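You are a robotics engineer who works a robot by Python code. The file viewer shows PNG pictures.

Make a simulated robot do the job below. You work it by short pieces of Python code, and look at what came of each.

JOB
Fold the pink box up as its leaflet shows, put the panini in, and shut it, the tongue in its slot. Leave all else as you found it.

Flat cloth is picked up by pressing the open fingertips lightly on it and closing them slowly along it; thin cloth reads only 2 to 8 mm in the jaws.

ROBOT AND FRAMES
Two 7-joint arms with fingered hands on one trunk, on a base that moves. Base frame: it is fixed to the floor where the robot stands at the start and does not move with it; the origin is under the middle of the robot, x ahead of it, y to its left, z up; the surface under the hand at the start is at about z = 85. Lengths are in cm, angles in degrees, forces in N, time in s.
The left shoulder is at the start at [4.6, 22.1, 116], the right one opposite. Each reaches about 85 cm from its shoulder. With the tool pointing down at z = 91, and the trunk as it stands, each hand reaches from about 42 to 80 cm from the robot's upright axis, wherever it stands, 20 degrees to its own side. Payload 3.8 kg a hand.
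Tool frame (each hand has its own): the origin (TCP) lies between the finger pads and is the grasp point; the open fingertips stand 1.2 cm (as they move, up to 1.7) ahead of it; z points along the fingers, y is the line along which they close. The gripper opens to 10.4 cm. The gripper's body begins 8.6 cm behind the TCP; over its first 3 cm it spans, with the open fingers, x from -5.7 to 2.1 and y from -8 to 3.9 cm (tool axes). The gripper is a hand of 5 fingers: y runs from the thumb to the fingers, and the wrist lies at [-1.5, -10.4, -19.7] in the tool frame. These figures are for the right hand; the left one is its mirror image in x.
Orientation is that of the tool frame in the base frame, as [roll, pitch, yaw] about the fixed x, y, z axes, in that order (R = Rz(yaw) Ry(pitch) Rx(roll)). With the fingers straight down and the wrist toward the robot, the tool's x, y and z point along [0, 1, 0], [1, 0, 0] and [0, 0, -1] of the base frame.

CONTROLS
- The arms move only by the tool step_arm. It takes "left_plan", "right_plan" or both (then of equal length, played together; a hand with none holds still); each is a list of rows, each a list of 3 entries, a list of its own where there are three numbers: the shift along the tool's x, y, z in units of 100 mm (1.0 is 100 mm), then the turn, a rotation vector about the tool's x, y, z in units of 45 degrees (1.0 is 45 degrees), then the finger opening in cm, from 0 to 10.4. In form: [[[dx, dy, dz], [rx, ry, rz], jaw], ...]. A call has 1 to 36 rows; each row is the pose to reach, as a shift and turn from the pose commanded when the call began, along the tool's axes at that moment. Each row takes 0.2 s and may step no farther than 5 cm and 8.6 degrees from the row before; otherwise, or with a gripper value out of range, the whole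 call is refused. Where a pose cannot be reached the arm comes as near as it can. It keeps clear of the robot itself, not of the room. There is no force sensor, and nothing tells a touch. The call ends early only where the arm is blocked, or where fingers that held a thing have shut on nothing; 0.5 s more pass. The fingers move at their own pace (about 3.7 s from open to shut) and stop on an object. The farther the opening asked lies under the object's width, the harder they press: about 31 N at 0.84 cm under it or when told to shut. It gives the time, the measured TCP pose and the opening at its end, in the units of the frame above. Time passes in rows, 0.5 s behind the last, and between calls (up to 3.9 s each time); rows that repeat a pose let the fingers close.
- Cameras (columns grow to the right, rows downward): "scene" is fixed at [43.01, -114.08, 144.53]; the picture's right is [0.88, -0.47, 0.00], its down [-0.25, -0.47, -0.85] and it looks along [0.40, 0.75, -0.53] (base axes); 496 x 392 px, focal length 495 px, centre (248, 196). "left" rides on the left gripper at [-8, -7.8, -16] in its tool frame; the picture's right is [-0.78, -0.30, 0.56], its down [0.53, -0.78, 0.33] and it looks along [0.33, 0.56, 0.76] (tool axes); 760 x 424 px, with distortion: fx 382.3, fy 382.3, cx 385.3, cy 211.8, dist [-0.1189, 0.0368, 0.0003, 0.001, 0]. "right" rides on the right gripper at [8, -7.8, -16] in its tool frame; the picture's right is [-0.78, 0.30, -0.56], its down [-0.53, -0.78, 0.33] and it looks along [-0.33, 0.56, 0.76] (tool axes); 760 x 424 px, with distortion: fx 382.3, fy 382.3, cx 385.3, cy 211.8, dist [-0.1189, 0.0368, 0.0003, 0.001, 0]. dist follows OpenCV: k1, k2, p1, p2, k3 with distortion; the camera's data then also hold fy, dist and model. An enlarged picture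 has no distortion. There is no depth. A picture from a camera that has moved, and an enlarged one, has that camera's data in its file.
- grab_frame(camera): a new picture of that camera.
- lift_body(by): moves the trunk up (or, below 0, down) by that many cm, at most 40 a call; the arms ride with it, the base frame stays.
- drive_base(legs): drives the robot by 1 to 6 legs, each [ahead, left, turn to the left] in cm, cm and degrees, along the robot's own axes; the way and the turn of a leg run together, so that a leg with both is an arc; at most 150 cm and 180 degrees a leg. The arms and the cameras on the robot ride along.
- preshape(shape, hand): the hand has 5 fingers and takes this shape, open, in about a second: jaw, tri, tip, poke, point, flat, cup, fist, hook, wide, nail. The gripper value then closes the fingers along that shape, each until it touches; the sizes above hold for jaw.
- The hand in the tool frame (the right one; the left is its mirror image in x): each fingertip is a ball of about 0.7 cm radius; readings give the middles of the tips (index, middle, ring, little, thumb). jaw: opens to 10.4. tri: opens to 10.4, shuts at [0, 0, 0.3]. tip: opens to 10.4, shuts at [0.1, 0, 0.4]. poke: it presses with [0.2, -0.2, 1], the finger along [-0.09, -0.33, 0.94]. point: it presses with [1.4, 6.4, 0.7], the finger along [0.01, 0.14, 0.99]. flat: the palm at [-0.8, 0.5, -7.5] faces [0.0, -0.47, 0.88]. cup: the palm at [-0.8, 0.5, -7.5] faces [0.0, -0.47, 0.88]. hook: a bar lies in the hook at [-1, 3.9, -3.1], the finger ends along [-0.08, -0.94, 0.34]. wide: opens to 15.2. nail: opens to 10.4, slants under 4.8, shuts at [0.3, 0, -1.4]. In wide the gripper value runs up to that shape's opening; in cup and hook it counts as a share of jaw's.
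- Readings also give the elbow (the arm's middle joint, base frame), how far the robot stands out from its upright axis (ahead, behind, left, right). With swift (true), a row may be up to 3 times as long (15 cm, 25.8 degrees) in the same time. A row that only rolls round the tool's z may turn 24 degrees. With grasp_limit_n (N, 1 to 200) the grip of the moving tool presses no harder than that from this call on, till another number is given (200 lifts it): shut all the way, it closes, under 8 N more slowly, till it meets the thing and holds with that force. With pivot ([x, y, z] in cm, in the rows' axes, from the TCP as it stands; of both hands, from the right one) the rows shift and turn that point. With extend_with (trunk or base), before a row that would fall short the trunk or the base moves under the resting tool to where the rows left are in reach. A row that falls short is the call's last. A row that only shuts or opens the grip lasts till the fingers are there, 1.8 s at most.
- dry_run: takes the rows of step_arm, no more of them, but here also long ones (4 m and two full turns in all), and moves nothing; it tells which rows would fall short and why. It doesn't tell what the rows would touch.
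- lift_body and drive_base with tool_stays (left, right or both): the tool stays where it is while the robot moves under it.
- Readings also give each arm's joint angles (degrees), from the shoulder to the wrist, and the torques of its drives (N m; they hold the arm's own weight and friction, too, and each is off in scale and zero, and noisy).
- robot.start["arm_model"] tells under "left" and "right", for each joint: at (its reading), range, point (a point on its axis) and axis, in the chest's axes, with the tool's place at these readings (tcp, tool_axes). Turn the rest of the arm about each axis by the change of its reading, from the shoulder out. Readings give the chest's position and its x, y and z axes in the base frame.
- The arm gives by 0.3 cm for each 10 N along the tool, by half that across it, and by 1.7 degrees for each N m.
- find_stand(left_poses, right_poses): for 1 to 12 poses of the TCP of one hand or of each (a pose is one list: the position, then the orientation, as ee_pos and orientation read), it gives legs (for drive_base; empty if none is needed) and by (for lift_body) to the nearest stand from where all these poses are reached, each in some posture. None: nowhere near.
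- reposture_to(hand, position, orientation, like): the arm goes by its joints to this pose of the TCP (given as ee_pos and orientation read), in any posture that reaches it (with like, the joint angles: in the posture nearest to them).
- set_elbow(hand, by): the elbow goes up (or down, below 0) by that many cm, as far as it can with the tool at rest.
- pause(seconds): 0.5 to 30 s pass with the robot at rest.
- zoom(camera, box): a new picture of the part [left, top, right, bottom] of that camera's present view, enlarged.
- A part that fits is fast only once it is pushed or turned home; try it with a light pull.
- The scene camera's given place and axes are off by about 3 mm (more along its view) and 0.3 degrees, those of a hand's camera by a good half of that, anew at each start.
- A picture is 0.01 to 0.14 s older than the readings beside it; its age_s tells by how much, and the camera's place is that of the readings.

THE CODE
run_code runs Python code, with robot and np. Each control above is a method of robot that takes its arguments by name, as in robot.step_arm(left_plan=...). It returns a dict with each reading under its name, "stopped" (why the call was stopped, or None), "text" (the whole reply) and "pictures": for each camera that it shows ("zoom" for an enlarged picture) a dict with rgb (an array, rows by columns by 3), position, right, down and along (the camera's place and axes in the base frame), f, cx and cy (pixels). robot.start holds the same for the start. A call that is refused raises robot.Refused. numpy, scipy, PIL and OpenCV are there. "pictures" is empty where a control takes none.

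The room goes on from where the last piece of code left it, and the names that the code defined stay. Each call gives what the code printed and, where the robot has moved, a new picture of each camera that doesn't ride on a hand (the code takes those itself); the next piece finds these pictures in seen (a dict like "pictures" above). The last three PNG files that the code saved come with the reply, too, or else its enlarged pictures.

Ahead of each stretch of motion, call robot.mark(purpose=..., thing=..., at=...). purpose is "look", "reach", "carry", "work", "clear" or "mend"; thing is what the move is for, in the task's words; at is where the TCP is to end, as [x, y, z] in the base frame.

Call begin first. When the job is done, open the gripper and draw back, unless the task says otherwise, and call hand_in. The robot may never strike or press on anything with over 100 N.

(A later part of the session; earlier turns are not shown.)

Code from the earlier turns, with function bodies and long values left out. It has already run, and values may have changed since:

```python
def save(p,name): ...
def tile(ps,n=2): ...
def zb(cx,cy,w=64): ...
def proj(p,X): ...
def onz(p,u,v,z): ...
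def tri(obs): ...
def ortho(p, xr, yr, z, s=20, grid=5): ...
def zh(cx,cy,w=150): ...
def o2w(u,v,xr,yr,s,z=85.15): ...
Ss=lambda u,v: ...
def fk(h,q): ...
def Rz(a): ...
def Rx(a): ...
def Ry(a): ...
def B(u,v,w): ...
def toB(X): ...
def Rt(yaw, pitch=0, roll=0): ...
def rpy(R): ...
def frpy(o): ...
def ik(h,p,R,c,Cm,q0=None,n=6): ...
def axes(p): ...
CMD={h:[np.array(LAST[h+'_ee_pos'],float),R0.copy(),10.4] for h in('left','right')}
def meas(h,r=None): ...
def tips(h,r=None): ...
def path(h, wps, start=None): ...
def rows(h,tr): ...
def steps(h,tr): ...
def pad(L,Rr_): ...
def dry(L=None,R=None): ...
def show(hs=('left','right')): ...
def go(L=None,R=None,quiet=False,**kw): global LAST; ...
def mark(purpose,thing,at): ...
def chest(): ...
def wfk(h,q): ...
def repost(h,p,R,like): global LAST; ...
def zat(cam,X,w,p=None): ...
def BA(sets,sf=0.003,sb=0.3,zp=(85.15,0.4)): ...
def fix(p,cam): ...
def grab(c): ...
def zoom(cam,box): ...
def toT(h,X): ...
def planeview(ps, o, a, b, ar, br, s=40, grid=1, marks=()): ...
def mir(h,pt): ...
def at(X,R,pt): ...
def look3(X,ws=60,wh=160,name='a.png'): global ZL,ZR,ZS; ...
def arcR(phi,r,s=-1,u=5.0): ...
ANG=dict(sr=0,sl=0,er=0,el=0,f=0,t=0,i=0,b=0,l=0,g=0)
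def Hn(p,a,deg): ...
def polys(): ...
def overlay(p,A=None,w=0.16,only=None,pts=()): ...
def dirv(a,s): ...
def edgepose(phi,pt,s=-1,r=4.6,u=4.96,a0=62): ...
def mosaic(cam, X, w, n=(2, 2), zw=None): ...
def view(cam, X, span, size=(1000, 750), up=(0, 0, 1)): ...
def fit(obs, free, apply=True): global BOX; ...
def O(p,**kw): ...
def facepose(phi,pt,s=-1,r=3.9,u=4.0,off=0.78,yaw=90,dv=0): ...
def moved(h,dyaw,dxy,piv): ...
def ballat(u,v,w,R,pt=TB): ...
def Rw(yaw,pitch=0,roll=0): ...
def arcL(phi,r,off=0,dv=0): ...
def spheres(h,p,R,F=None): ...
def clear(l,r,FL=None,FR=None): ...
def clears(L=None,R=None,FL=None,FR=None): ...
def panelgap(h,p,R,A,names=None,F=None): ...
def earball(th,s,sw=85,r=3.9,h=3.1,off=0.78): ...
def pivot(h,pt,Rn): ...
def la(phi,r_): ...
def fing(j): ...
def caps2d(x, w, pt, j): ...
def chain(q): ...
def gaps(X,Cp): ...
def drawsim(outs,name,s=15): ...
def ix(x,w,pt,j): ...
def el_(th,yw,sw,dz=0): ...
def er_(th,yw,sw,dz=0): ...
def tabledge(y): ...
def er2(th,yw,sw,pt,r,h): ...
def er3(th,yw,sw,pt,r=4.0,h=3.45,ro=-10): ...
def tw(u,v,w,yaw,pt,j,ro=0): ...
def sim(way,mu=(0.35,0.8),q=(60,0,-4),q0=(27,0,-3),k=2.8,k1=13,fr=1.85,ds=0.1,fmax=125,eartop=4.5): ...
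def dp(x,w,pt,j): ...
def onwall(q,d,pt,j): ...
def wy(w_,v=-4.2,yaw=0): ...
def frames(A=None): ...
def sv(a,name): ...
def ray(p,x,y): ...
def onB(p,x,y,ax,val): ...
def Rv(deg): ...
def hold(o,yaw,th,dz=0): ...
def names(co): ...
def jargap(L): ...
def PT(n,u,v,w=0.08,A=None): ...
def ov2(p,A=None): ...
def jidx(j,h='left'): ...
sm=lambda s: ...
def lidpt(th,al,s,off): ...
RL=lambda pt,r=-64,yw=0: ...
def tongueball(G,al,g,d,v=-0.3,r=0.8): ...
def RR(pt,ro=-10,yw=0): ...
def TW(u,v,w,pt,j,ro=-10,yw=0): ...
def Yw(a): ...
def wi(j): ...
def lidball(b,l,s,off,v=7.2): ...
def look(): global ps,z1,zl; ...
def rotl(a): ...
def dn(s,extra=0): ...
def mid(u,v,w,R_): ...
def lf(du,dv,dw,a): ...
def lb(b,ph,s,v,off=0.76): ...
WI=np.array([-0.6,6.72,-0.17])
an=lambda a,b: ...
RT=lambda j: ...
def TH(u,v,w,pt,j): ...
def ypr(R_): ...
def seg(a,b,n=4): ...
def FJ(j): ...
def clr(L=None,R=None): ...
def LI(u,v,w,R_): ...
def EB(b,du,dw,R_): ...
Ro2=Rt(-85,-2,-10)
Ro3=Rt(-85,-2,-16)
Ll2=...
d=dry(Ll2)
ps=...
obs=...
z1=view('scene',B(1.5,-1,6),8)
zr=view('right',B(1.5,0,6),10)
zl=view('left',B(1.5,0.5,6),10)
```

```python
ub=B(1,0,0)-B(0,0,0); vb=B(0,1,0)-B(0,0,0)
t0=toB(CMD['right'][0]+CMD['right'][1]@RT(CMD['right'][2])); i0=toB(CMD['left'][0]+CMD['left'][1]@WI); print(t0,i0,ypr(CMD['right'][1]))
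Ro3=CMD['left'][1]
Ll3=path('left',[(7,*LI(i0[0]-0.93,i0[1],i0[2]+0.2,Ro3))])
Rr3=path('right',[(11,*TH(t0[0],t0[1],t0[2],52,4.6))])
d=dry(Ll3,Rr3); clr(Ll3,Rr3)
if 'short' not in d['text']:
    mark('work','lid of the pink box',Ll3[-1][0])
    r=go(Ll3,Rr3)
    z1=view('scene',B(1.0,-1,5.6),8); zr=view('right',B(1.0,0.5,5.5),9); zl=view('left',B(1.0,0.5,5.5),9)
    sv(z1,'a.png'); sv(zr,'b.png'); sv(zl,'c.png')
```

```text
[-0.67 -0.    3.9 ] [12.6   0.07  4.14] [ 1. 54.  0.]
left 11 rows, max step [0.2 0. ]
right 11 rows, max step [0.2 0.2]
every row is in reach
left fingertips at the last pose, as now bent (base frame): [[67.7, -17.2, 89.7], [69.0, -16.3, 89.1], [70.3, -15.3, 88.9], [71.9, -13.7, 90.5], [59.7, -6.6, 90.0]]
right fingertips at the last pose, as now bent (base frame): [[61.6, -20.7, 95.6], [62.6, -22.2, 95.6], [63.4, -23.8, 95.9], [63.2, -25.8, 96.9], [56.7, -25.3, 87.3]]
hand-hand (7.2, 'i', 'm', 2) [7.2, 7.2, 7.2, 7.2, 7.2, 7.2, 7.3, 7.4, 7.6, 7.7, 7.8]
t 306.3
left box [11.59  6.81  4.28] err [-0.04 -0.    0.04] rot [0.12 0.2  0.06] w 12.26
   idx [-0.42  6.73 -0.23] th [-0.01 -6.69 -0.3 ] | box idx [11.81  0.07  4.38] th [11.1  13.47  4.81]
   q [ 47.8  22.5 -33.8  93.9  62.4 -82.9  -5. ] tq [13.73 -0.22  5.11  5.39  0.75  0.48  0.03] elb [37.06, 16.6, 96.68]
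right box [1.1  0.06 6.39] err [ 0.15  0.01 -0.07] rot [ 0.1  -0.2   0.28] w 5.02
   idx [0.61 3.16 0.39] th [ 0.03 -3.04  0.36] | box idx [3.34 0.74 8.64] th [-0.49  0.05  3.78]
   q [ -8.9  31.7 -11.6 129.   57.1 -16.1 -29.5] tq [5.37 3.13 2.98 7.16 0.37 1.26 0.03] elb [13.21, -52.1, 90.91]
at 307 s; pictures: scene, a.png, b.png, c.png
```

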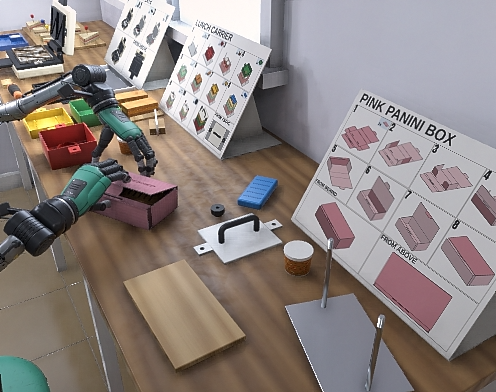

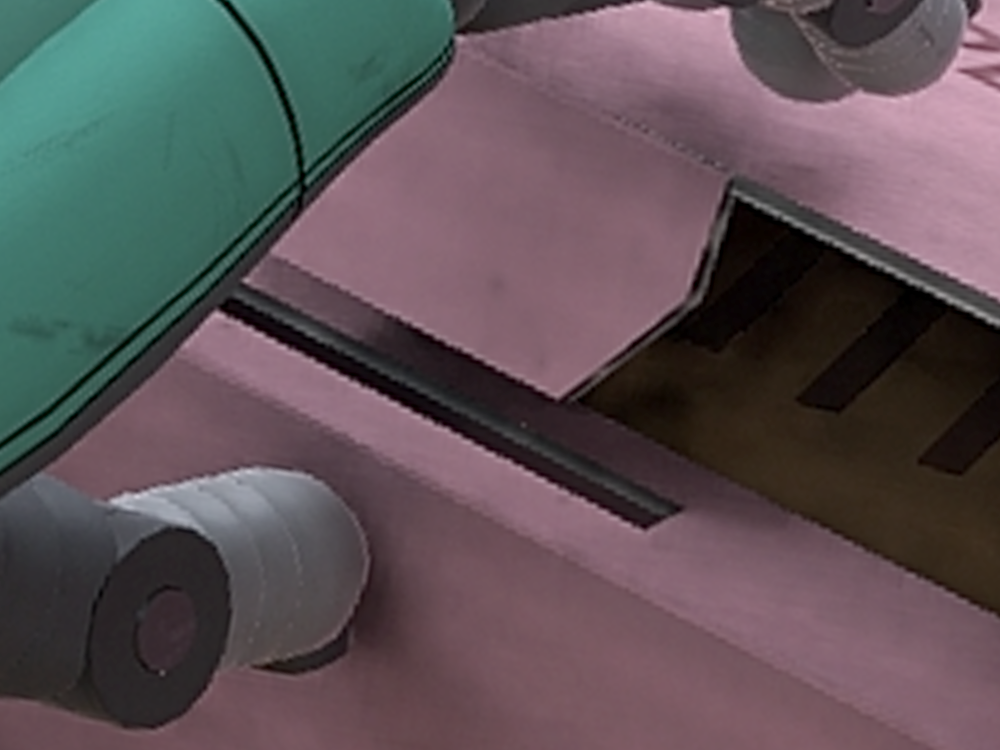

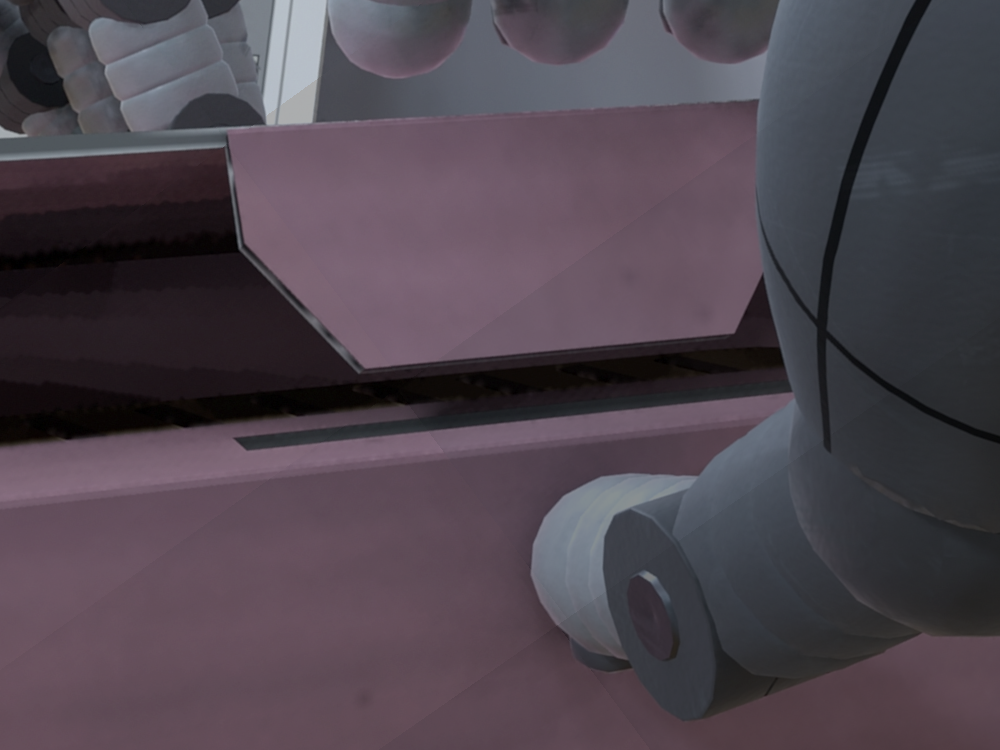

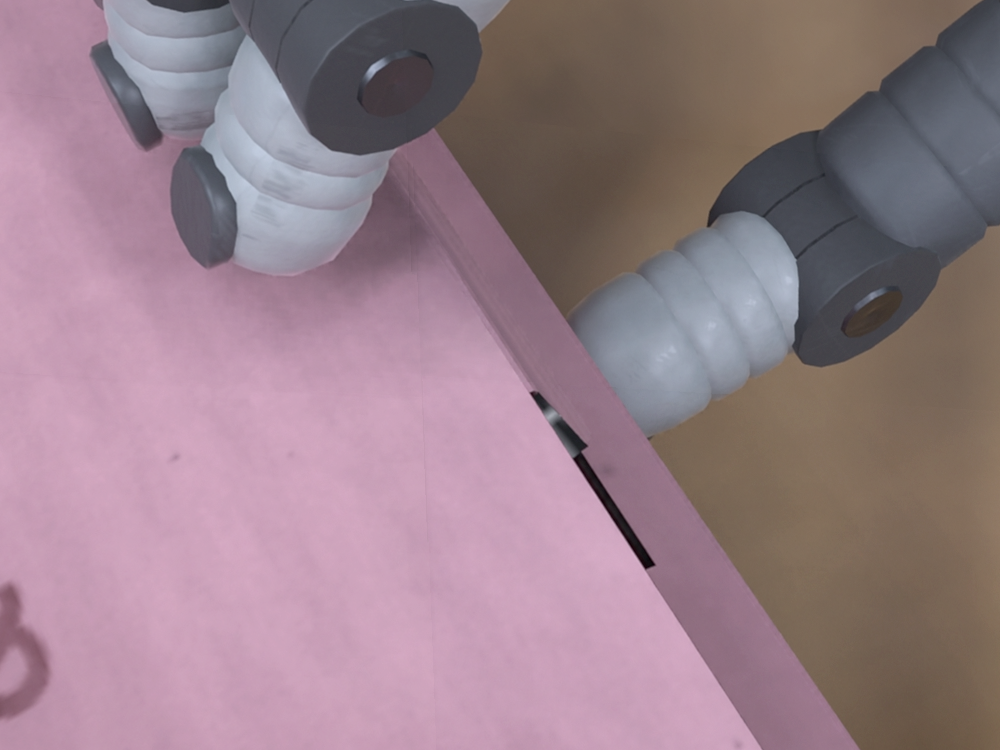

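```python
print('scene tip',onB(z1,563,402,1,-1.79-0.1),'root',onB(z1,733,186,1,-2.68-0.1),'slot f',onB(z1,647,528,1,-2.87-0.1),'slot r',onB(z1,683,510,1,-2.87-0.1))
print('right tip',onB(zr,361,371,1,1.79-0.1),'root',onB(zr,227,140,1,2.68-0.1),'slot f',onB(zr,246,449,1,2.87-0.1),'slot r',onB(zr,233,438,1,2.87-0.1))
print('left root',onB(zl,580,451,1,2.68-0.1),'slot f',onB(zl,655,565,1,2.87-0.1),onB(zl,655,565,2,4.9),'shoulder',onB(zl,536,393,1,2.68-0.1))
```

```text
scene tip [ 0.81 -1.89  5.8 ] root [ 1.81 -2.78  7.73] slot f [ 0.67 -2.97  5.15] slot r [ 1.08 -2.97  5.15]
right tip [1.38 1.69 5.56] root [2.43 2.58 7.55] slot f [1.37 2.77 4.95] slot r [1.81 2.77 4.94]
left root [1.3  2.58 6.84] slot f [0.63 2.77 5.15] [0.53 2.61 4.9 ] shoulder [1.71 2.58 7.75]
at 307 s; pictures: none, as the robot has not moved
```

```python
i0=toB(CMD['left'][0]+CMD['left'][1]@WI)
Ll4=path('left',[(2,*LI(i0[0]+0.12,i0[1],i0[2],Ro3))])
Rr4=path('right',[(7,*TH(-0.74,0,3.25,47.6,4.0))])
d=dry(Ll4,Rr4)
if 'short' not in d['text']:
    mark('work','tongue of the pink box',Rr4[-1][0])
    r=go(Ll4,Rr4)
    z1=view('scene',B(1.0,-1,5.6),8); zr=view('right',B(1.0,0.5,5.5),9); zl=view('left',B(1.0,0.5,5.5),9)
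    sv(z1,'a.png'); sv(zr,'b.png'); sv(zl,'c.png')
```

```text
left 7 rows, max step [0.1 0. ]
right 7 rows, max step [0.2 0.6]
every row is in reach
left fingertips at the last pose, as now bent (base frame): [[68.0, -17.2, 89.6], [69.1, -16.2, 89.1], [70.4, -15.3, 88.9], [72.0, -13.6, 90.5], [59.8, -6.6, 90.0]]
right fingertips at the last pose, as now bent (base frame): [[60.5, -21.7, 92.6], [61.5, -23.0, 92.8], [62.2, -24.6, 92.8], [62.5, -26.3, 93.7], [57.7, -24.5, 88.6]]
t 308.7
left box [11.7   6.88  4.22] err [-0.05  0.07 -0.02] rot [0.22 0.2  0.06] w 12.02
   idx [-0.58  6.72 -0.14] th [-0.01 -6.69 -0.3 ] | box idx [11.74  0.14  4.26] th [11.21 13.54  4.76]
   q [ 47.8  22.6 -33.8  93.5  62.5 -82.7  -5.3] tq [13.41  0.33  5.57  5.21  0.59  0.49  0.04] elb [37.06, 16.6, 96.68]
right box [0.9  0.09 5.43] err [ 0.03  0.04 -0.03] rot [-0.2   0.19  0.1 ] w 4.12
   idx [0.6  2.7  0.42] th [ 0.01 -2.79  0.19] | box idx [3.01 0.76 7.15] th [-0.83  0.05  3.24]
   q [ -8.5  29.3 -10.5 129.2  53.2 -22.4 -26.8] tq [ 5.31  2.57  2.96  6.83  0.24  1.07 -0.02] elb [12.94, -51.09, 90.24]
at 309 s; pictures: scene, a.png, b.png, c.png
```

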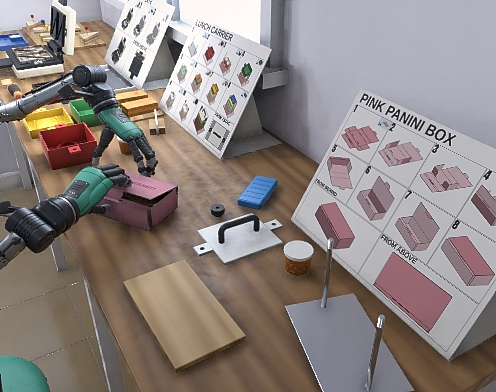

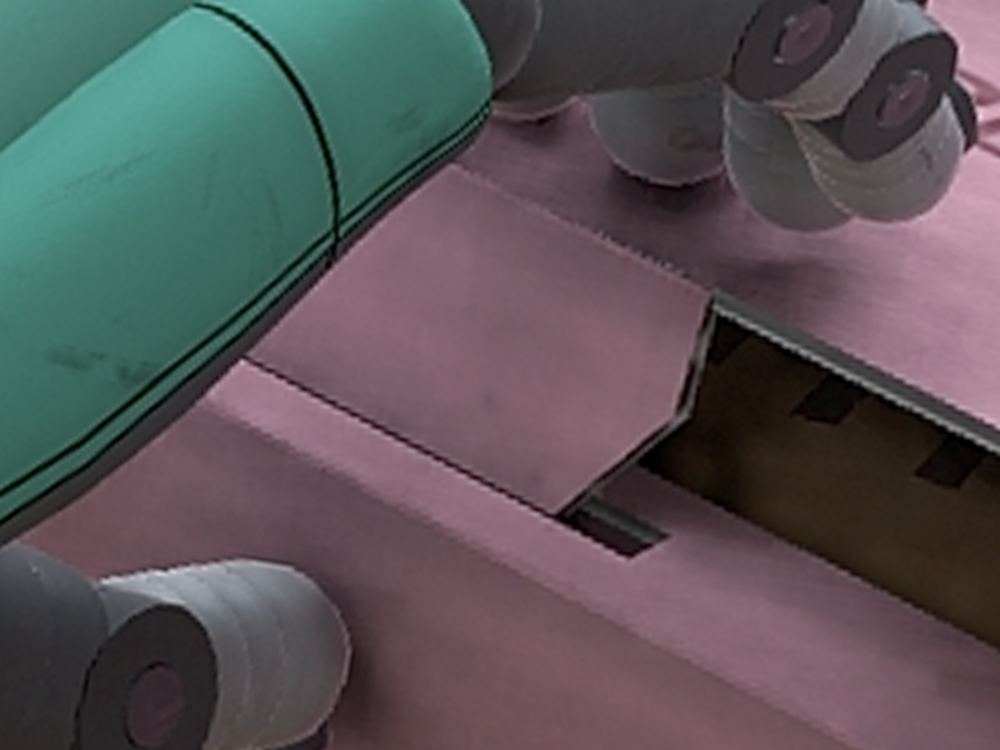

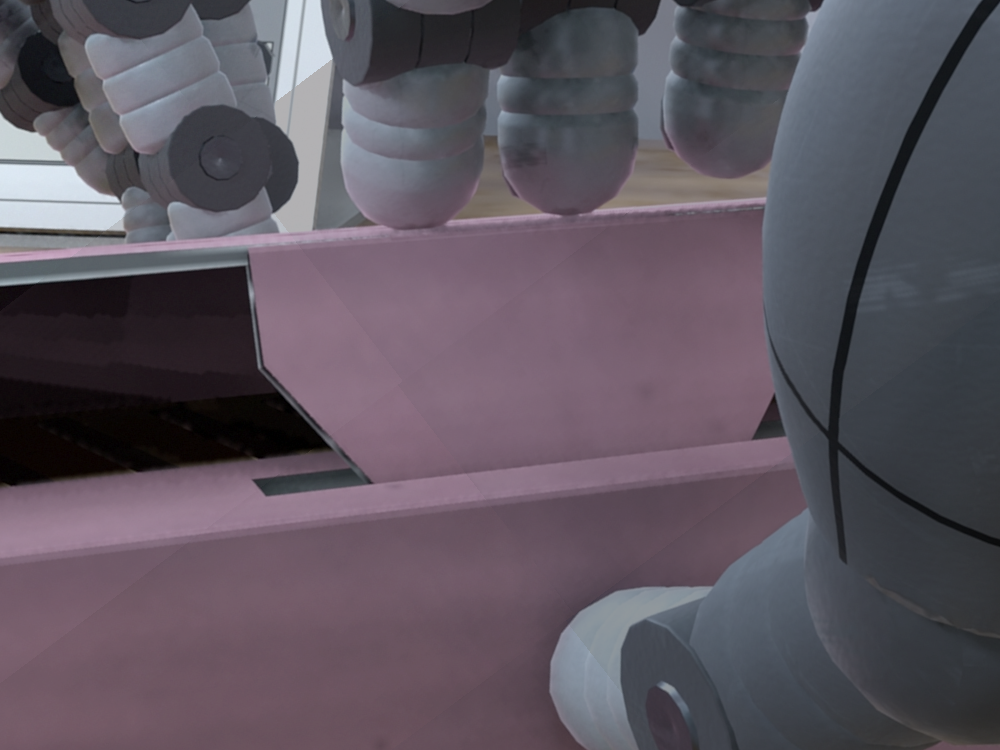

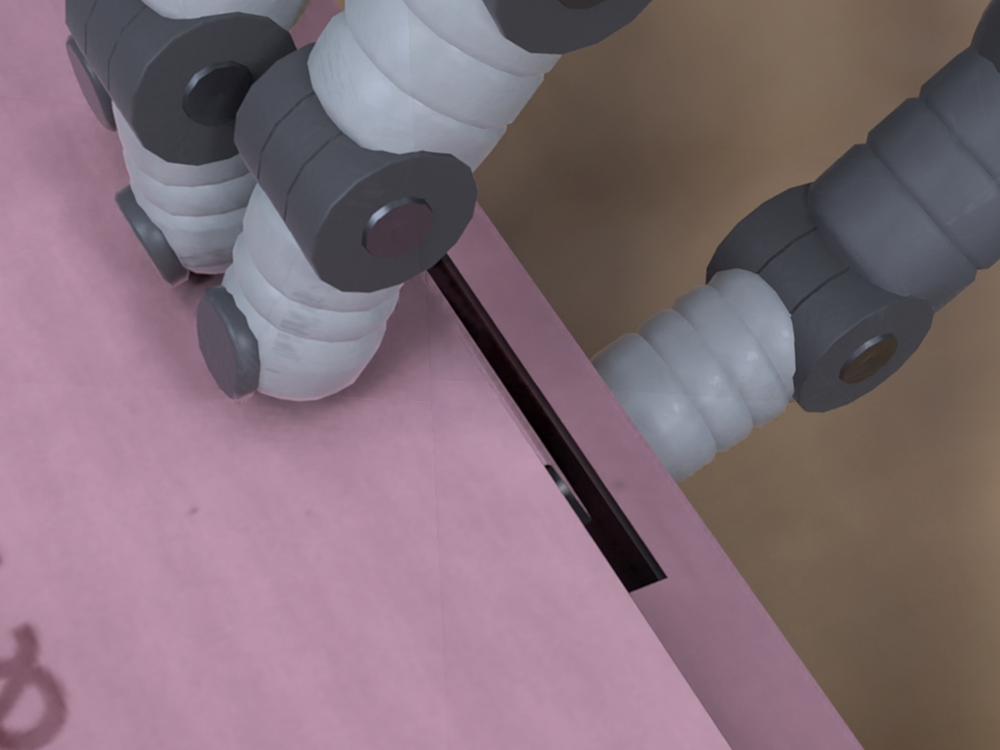

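```python
print('root',onB(zl,551,467,1,2.58),'slot f',onB(zl,667,577,1,2.77))
i0=toB(CMD['left'][0]+CMD['left'][1]@WI)
Ll5=path('left',[(2,*LI(i0[0]-0.05,i0[1],i0[2],Ro3)),(7,*LI(i0[0]-0.62,i0[1],i0[2]+0.03,Ro3))])
Rr5=path('right',[(10,*TH(-0.74,0,2.95,43,2.8)),(3,*TH(-0.74,0,2.45,43,2.8))])
print([np.round(toB(p+R_@np.array([0.6,j/2+0.7,0.42]))[[0,2]],2).tolist() for p,R_,j in Rr5])
d=dry(Ll5,Rr5); clr(Ll5,Rr5)
if 'short' not in d['text']:
    mark('work','lid of the pink box',Rr5[-1][0])
    r=go(Ll5,Rr5)
    z1=view('scene',B(1.0,-1,5.2),8); ps=view('scene',B(5,-5,4),16); zl=view('left',B(1.0,0.5,5.2),9)
    sv(z1,'a.png'); sv(ps,'b.png'); sv(zl,'c.png')
```

```text
root [1.59 2.58 6.75] slot f [0.52 2.77 4.89]
[[2.94, 7.06], [2.88, 6.94], [2.83, 6.81], [2.77, 6.67], [2.7, 6.52], [2.64, 6.37], [2.58, 6.22], [2.51, 6.06], [2.46, 5.9], [2.41, 5.74], [2.41, 5.57], [2.41, 5.38], [2.41, 5.24]]
left 13 rows, max step [0.1 0. ]
right 13 rows, max step [0.2 0.5]
every row is in reach
left fingertips at the last pose, as now bent (base frame): [[67.4, -17.6, 89.6], [68.6, -16.6, 89.1], [69.9, -15.6, 89.0], [71.5, -14.0, 90.5], [59.3, -6.9, 90.1]]
right fingertips at the last pose, as now bent (base frame): [[60.3, -21.8, 91.0], [61.4, -23.2, 91.0], [62.1, -24.6, 91.3], [62.5, -26.2, 92.4], [57.3, -24.8, 87.4]]
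hand-hand (7.2, 'i', 'm', 11) [7.7, 7.6, 7.6, 7.5, 7.5, 7.4, 7.3, 7.3, 7.3, 7.3, 7.3, 7.2, 7.2]
t 311.7
left box [11.02  6.89  4.14] err [-0.11  0.08 -0.13] rot [ 0.14  0.29 -0.23] w 12.29
   idx [-0.57  6.57 -0.22] th [-0.01 -6.69 -0.3 ] | box idx [11.11  0.29  4.26] th [10.5  13.55  4.68]
   q [ 47.5  22.5 -34.1  94.6  62.  -82.9  -4.3] tq [13.89 -1.22  5.13  5.49  0.91  0.52  0.01] elb [36.91, 16.7, 96.42]
right box [0.61 0.02 4.46] err [ 0.   -0.03  0.34] rot [-0.4  -0.09 -0.05] w 2.65
   idx [0.53 1.89 0.4 ] th [ 0.03 -2.15  0.26] | box idx [2.24 0.61 5.47] th [-0.78 -0.    2.79]
   q [ -8.2  27.2  -9.5 129.9  48.2 -29.  -23.4] tq [ 2.92  3.42  1.83  4.19  0.04  0.24 -0.11] elb [13.2, -50.2, 89.85]
at 312 s; pictures: scene, a.png, b.png, c.png
```

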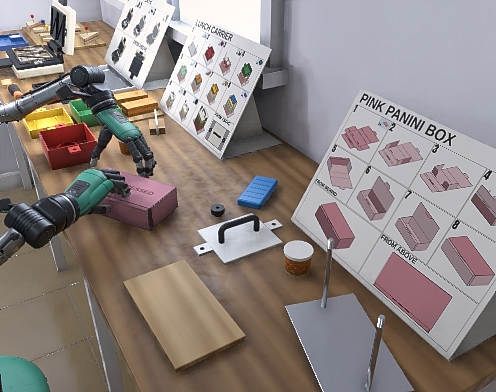

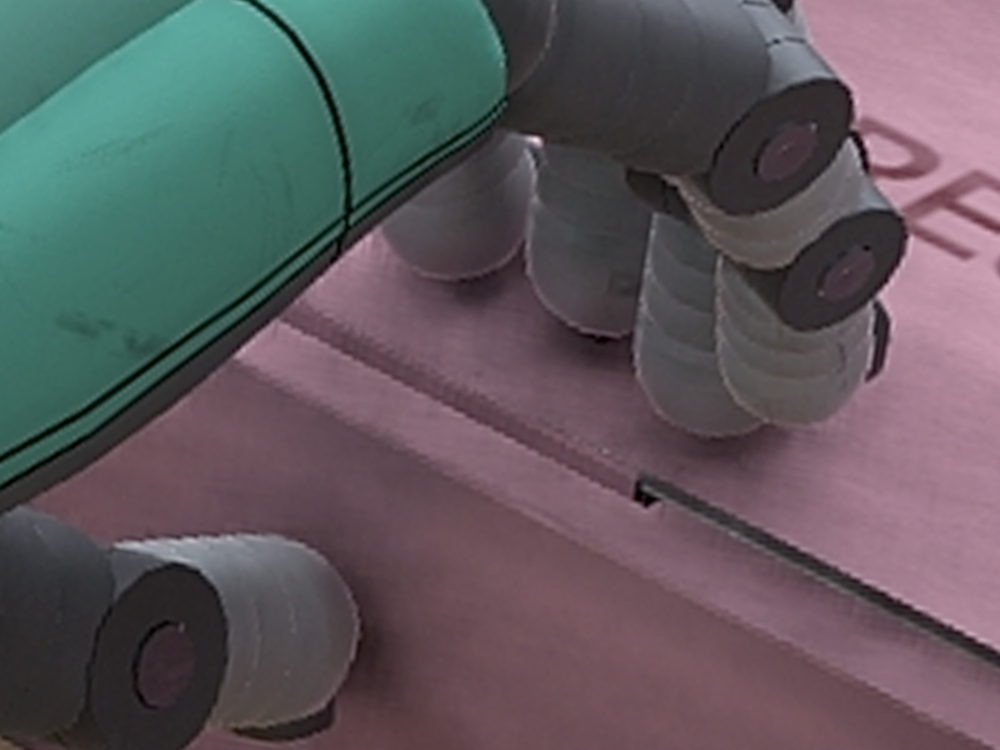

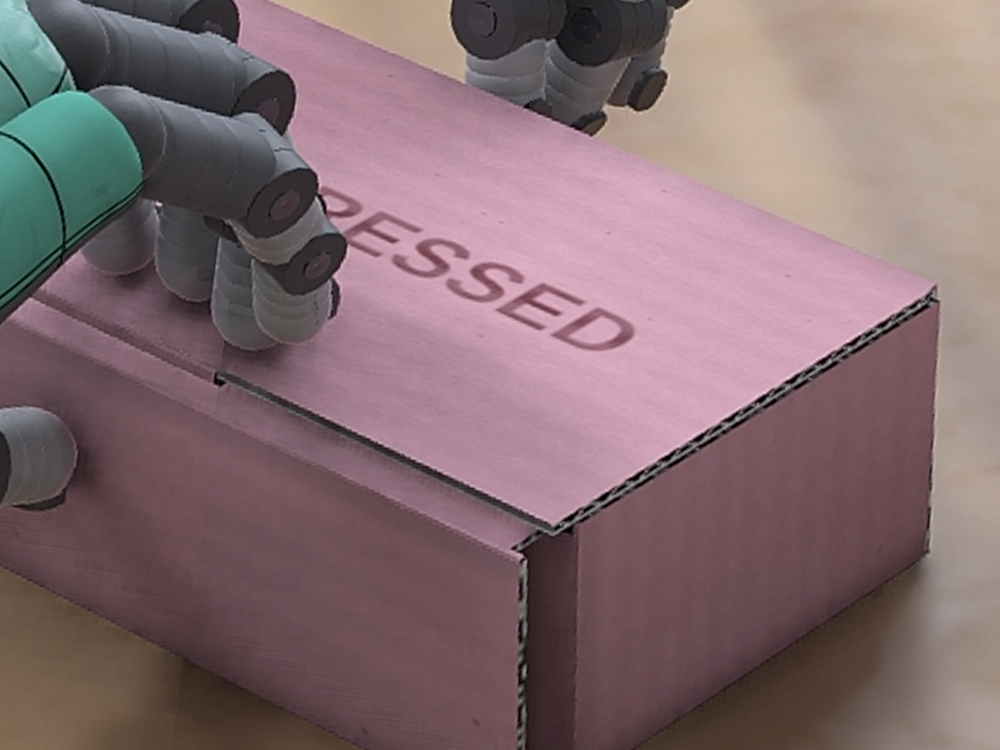

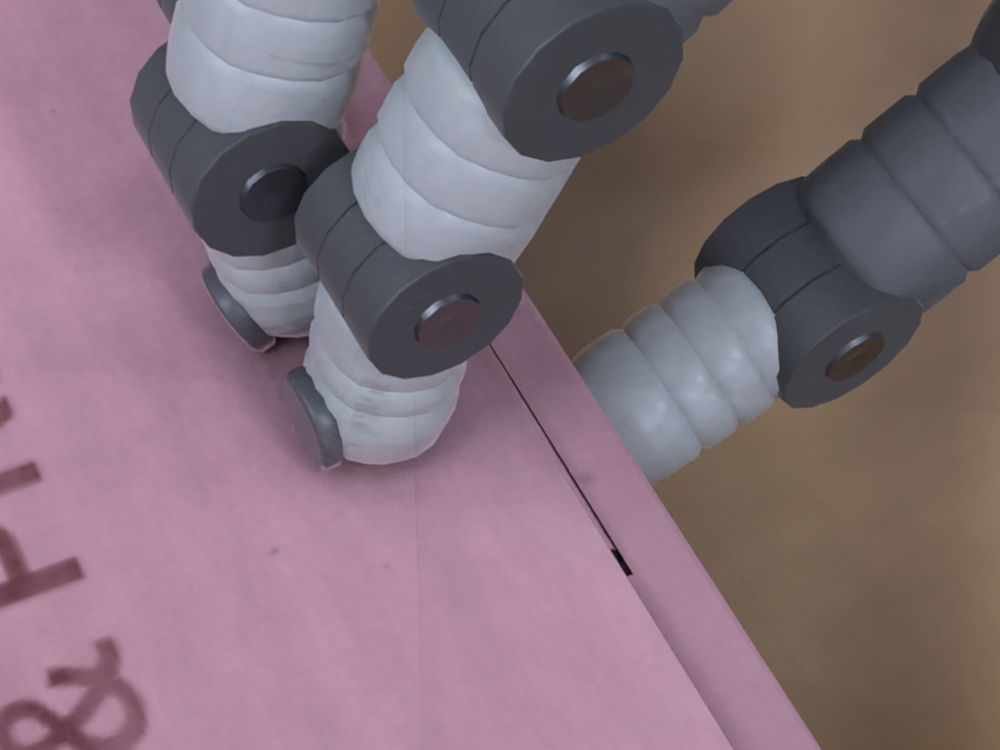

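```python
ps_pressed=ps; z1_pressed=z1
Rr6=path('right',[(2,*TH(-0.74,0,2.25,43,2.8))])
mark('work','lid of the pink box',Rr6[-1][0])
r=go(None,Rr6)
LAST=robot.pause(seconds=3.0)
i0=toB(CMD['left'][0]+CMD['left'][1]@WI)
Ll7=path('left',[(3,*LI(i0[0]+0.5,i0[1],i0[2],Ro3)),(3,*LI(i0[0]+1.5,i0[1]+0.2,i0[2]+0.5,Ro3))])
Rr7=[tuple(CMD['right'])]*3+path('right',[(5,*TH(-0.76,0,3.05,43,2.8)),(4,*TH(-1.5,0,4.4,43,2.8))])
mark('clear','lid of the pink box',Rr7[-1][0])
r=go(Ll7,Rr7)
z1=view('scene',B(1.0,-1,5.2),8); ps=view('scene',B(5,-5,4),16); zl=view('left',B(3.0,3,5.2),16)
sv(z1,'a.png'); sv(ps,'b.png'); sv(zl,'c.png')
```

```text
t 312.7
left box [11.    6.9   4.18] err [-0.12  0.09 -0.09] rot [ 0.19  0.3  -0.04] w 12.21
   idx [-0.6   6.71 -0.28] th [-0.01 -6.69 -0.3 ] | box idx [11.07  0.16  4.36] th [10.51 13.56  4.72]
   q [ 47.5  22.5 -34.1  94.6  62.  -82.9  -4.3] tq [13.95 -0.37  5.44  5.55  0.93  0.65  0.03] elb [36.8, 16.45, 96.43]
right box [0.69 0.05 4.41] err [ 0.08 -0.    0.49] rot [-0.6   0.05 -0.05] w 3.08
   idx [0.58 2.11 0.34] th [ 0.03 -2.25  0.26] | box idx [2.43 0.69 5.62] th [-0.76  0.02  2.67]
   q [ -8.   27.4  -9.8 129.5  48.6 -28.4 -23.8] tq [ 2.7   2.72  1.81  3.4  -0.16 -0.1  -0.07] elb [13.59, -50.05, 90.02]
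t 318.6
left box [12.47  7.18  4.66] err [-0.15  0.17 -0.11] rot [0.15 0.31 0.15] w 12.17
   idx [-0.54  6.61 -0.2 ] th [-0.01 -6.69 -0.3 ] | box idx [12.55  0.55  4.77] th [12.   13.84  5.19]
   q [ 48.7  22.8 -33.2  92.7  63.3 -83.5  -6.1] tq [13.7   0.74  5.29  5.3   0.55  0.57  0.07] elb [37.45, 16.7, 97.21]
right box [-0.04 -0.02  6.  ] err [ 0.12 -0.07 -0.07] rot [0.   0.12 0.02] w 2.98
   idx [0.58 2.11 0.34] th [ 0.03 -2.25  0.26] | box idx [1.71 0.62 7.19] th [-1.51 -0.04  4.28]
   q [ -8.4  27.4  -7.6 132.8  47.5 -32.1 -20.9] tq [5.03 2.03 2.4  6.55 0.21 0.92 0.04] elb [12.98, -50.4, 90.03]
at 319 s; pictures: scene, a.png, b.png, c.png
```

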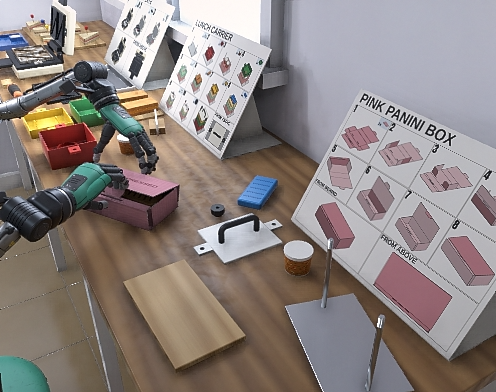

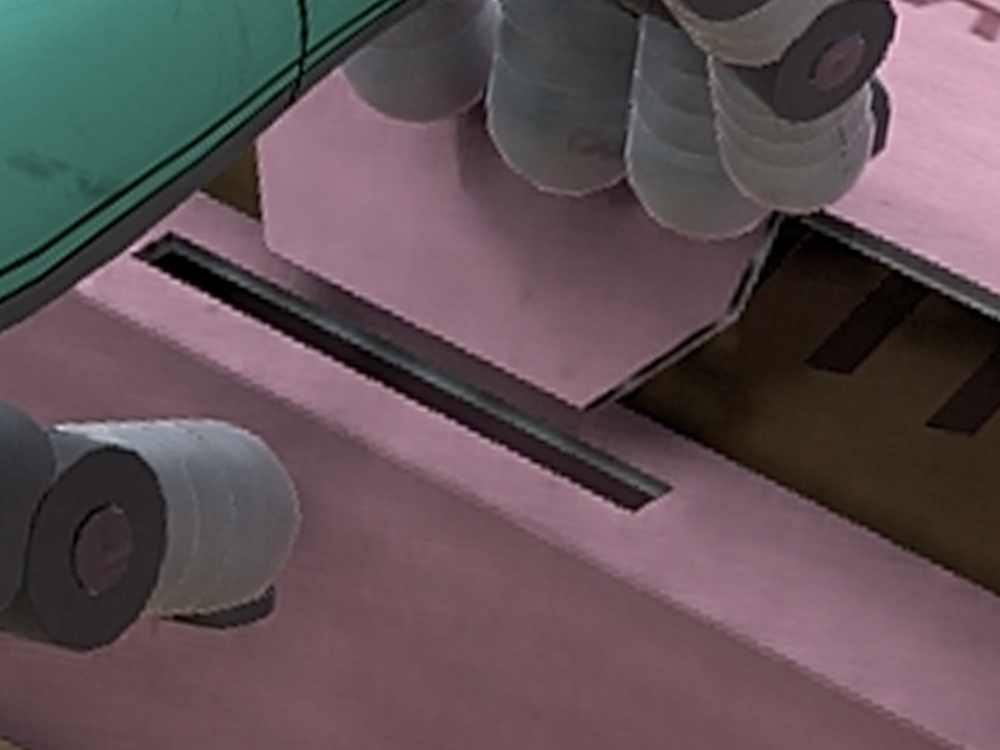

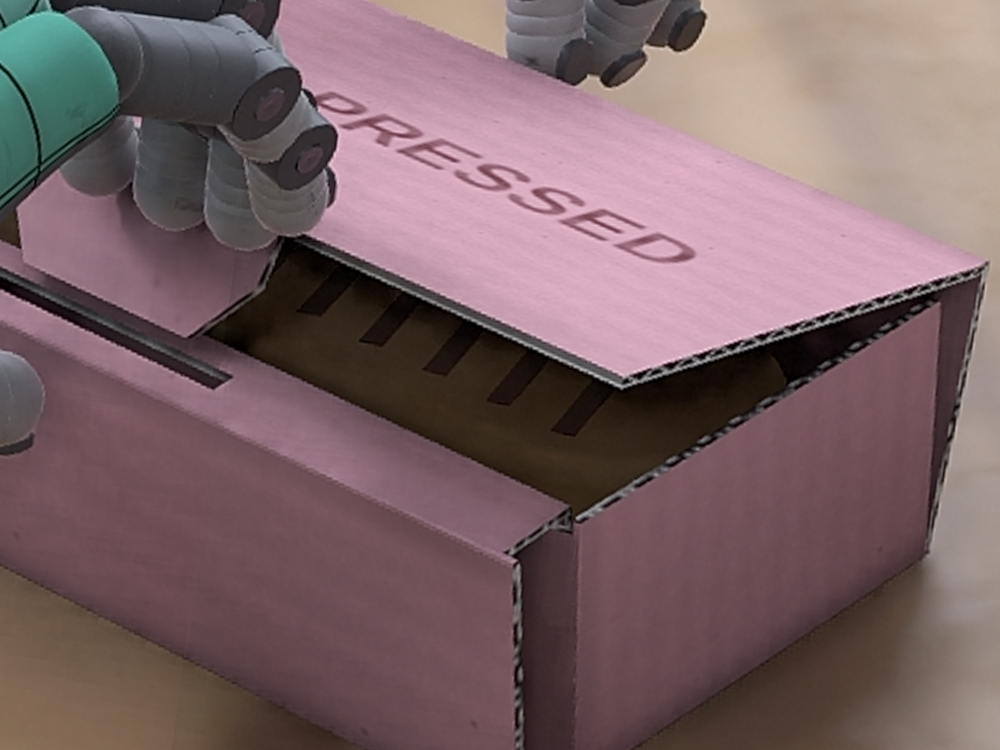

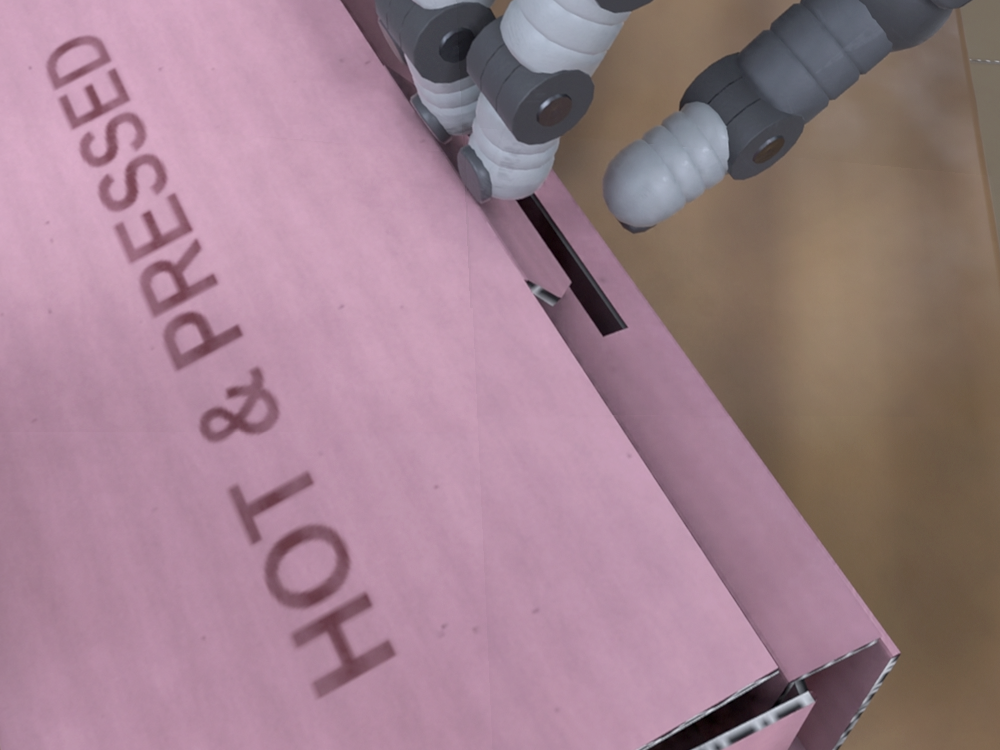

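```python
ANG.update(b=76,l=90,g=70)
obs=[(ps,'b',(15.3,-9.65,0.08),(986,266)),(ps,'l',(24.96,-9.65,0.08),(623,383)),
(z1,'g',(27.16,-1.79,0.0),(586,408)),(z1,'g',(27.16,1.79,0.0),(267,247)),(z1,'g',(26.1,-2.68,0.0),(731,312)),
(ps,'sr',(10.32,-14.4,0.08),(938,301)),(ps,'f',(-4.64,-9.64,0.08),(516,562)),(z1,'t',(-5.14,2.87,0.0),(132,254)),(z1,'t',(-5.14,-2.87,0.0),(634,511)),(z1,'t',(-5.63,-2.87,0.0),(673,490)),(ps,'b',(10.42,-9.65,0.08),(926,552)),
(zl,'t',(-5.14,2.87,0.0),(627,327)),(zl,'t',(-5.63,2.87,0.0),(604,335)),(zl,'l',(24.96,9.65,0.0),(776,670)),(zl,'g',(24.96,2.68,0.0),(528,282))]
fit(obs,['x','y','z','yaw','b','l','g','f'],apply=False)
for nm,q in [('tip',(586,408,-1.79)),('shoulder',(731,312,-2.68)),('root',(778,216,-2.68)),('slot f',(634,511,-2.87)),('slot r',(673,490,-2.87))]: print(nm,onB(z1,q[0],q[1],1,q[2]+0.15))
print('pressed: slot f',onB(z1_pressed,646,507,1,-2.87+0.15),'root',onB(z1_pressed,637,480,1,-2.68+0.15))
zr=view('right',B(1.5,0.5,5.8),9); sv(zr,'a.png')
sv(np.hstack([ps_pressed['rgb'][400:750,400:750],ps['rgb'][400:750,400:750]]).repeat(2,0).repeat(2,1),'b.png')
zl2=view('left',B(1.0,9,4.5),6); sv(zl2,'c.png')
```

```text
delta {'x': -0.09, 'y': -0.07, 'z': 0.09, 'yaw': -0.11, 'b': -4.85, 'l': 5.93, 'g': -1.38, 'f': 1.72} res [0.17 0.06 0.01 0.04 0.15 0.14 0.03 0.05 0.06 0.05 0.1  0.02 0.09 0.01 0.1 ]
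[ 58.27 -24.12  85.4 ] 34.62 {'sr': 89.1, 'sl': 88.7, 'er': 88.0, 'el': 88.0, 'f': 92.2, 't': 90.0, 'i': 90.0, 'b': 71.2, 'l': 95.9, 'g': 68.6, 'px': 0.0, 'rl': 0.0, 'th': 0.0}
tip [ 1.33 -1.64  5.02]
shoulder [ 2.07 -2.53  5.98]
root [ 2.59 -2.53  6.64]
slot f [ 0.78 -2.72  4.76]
slot r [ 1.22 -2.72  4.77]
pressed: slot f [ 0.91 -2.72  4.74] root [ 1.   -2.53  4.87]
at 319 s; pictures: a.png, b.png, c.png
```

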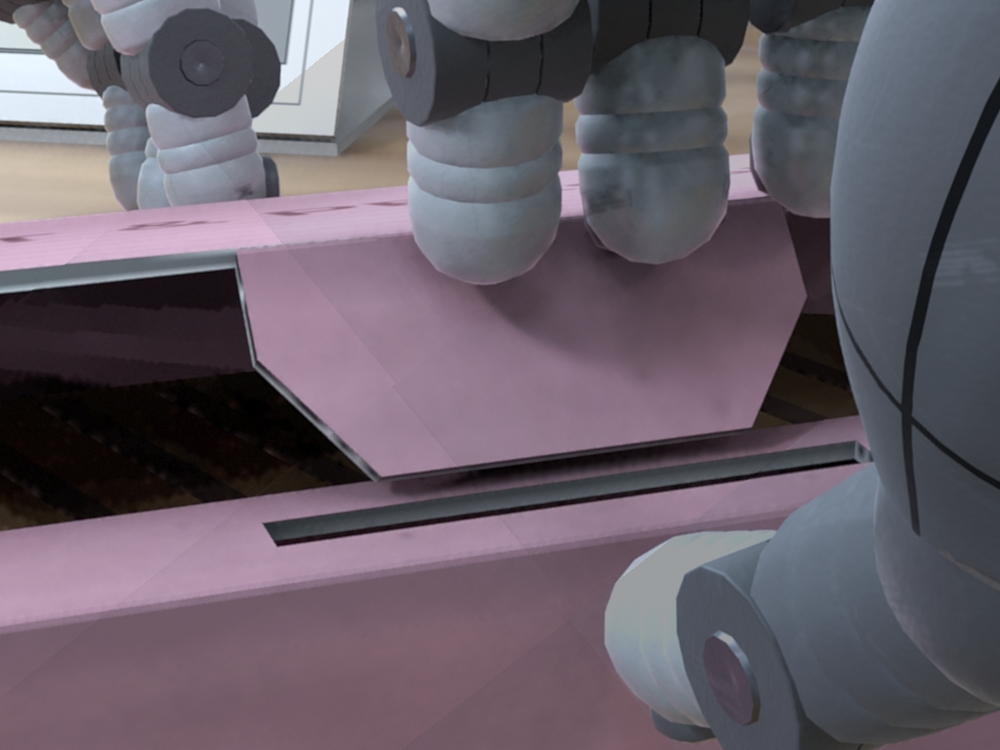

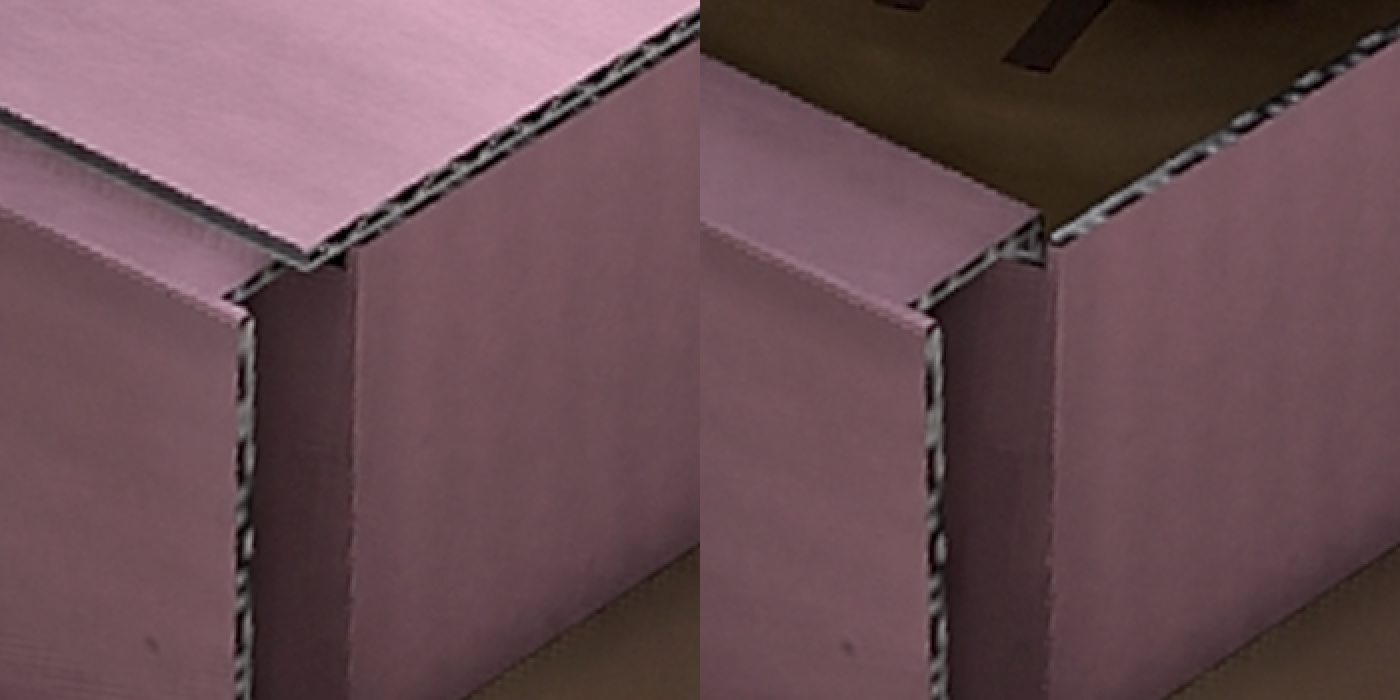

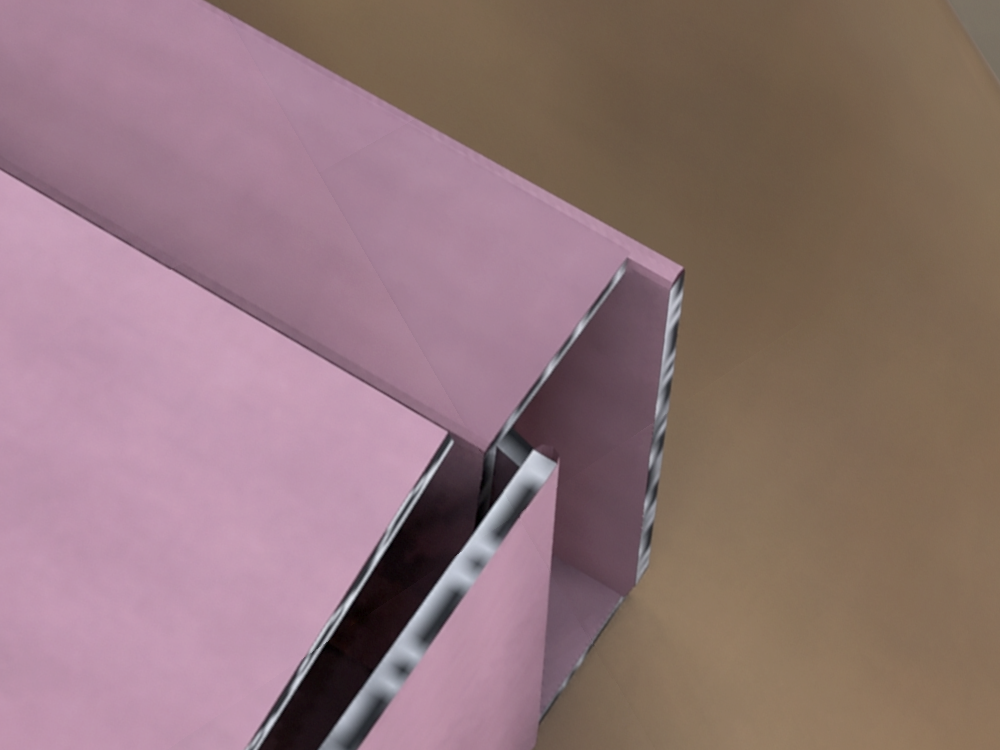

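```python
def fing(p,R_,j): return toB(p+R_@np.array([0.6,j/2+0.7,0.4]))
RrA=path('right',[(3,*TH(-1.65,0,4.35,48,3.2)),(5,*TH(-0.9,0,4.2,60,5.1)),(4,*TH(-0.78,0,4.2,54,5.3)),(8,*TH(-0.78,0,4.3,40,3.7))])
LlA=[tuple(CMD['left'])]*7+path('left',[(4,*LI(12.25,0.07,4.3,Ro3))])
print([np.round(fing(*x)[[0,2]],2).tolist() for x in RrA])
d=dry(LlA,RrA); clr(LlA,RrA)
def look3():
    global z1,zr,zl
    z1=view('scene',B(1.0,-1,5.4),8); zr=view('right',B(1.0,0.5,5.5),9); zl=view('left',B(1.0,1.5,5.4),6)
    sv(z1,'a.png'); sv(zr,'b.png'); sv(zl,'c.png')
if 'short' not in d['text']:
    mark('mend','lid of the pink box',RrA[-1][0])
    r=go(LlA,RrA); look3()
```

```text
[[1.6, 7.36], [1.54, 7.53], [1.49, 7.72], [1.66, 8.11], [1.86, 8.54], [2.07, 8.99], [2.26, 9.42], [2.42, 9.8], [2.64, 9.75], [2.86, 9.7], [3.06, 9.64], [3.23, 9.58], [3.25, 9.34], [3.26, 9.07], [3.27, 8.8], [3.26, 8.51], [3.25, 8.23], [3.24, 7.97], [3.21, 7.72], [3.18, 7.51]]
left 20 rows, max step [0.2 0. ]
right 20 rows, max step [0.3 2.4]
every row is in reach
left fingertips at the last pose, as now bent (base frame): [[68.2, -16.9, 89.6], [69.5, -15.9, 89.0], [70.8, -15.0, 88.9], [72.3, -13.4, 90.4], [60.2, -6.3, 90.0]]
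right fingertips at the last pose, as now bent (base frame): [[60.3, -21.8, 92.5], [61.3, -23.2, 92.5], [62.1, -24.6, 92.9], [62.5, -26.2, 93.9], [58.0, -24.3, 89.8]]
hand-hand (8.0, 'i', 'm', 18) [9.8, 9.9, 9.9, 9.9, 9.8, 9.7, 9.6, 9.5, 9.2, 8.9, 8.6, 8.5, 8.4, 8.3, 8.2, 8.2, 8.1, 8.1, 8.0, 8.0]
t 323.3
left box [12.09  6.96  4.2 ] err [-0.12  0.14  0.  ] rot [0.15 0.31 0.15] w 12.32
   idx [-0.54  6.61 -0.2 ] th [-0.01 -6.69 -0.3 ] | box idx [12.16  0.32  4.31] th [11.61 13.61  4.73]
   q [ 48.2  22.5 -33.7  92.4  62.7 -82.7  -6.1] tq [13.82 -0.03  5.6   5.37  0.58  0.58  0.03] elb [37.43, 16.79, 96.83]
right box [1.04 0.07 6.13] err [ 0.04  0.01 -0.05] rot [0.   0.2  0.07] w 3.36
   idx [0.7  2.04 0.31] th [-0.01 -2.09  0.23] | box idx [2.77 0.83 7.21] th [-0.42  0.02  4.61]
   q [ -5.2  20.7  -7.4 131.9  44.5 -40.6 -22.3] tq [5.68 1.34 2.12 7.35 0.39 1.19 0.02] elb [14.24, -47.15, 88.44]
at 323 s; pictures: scene, a.png, b.png, c.png
```

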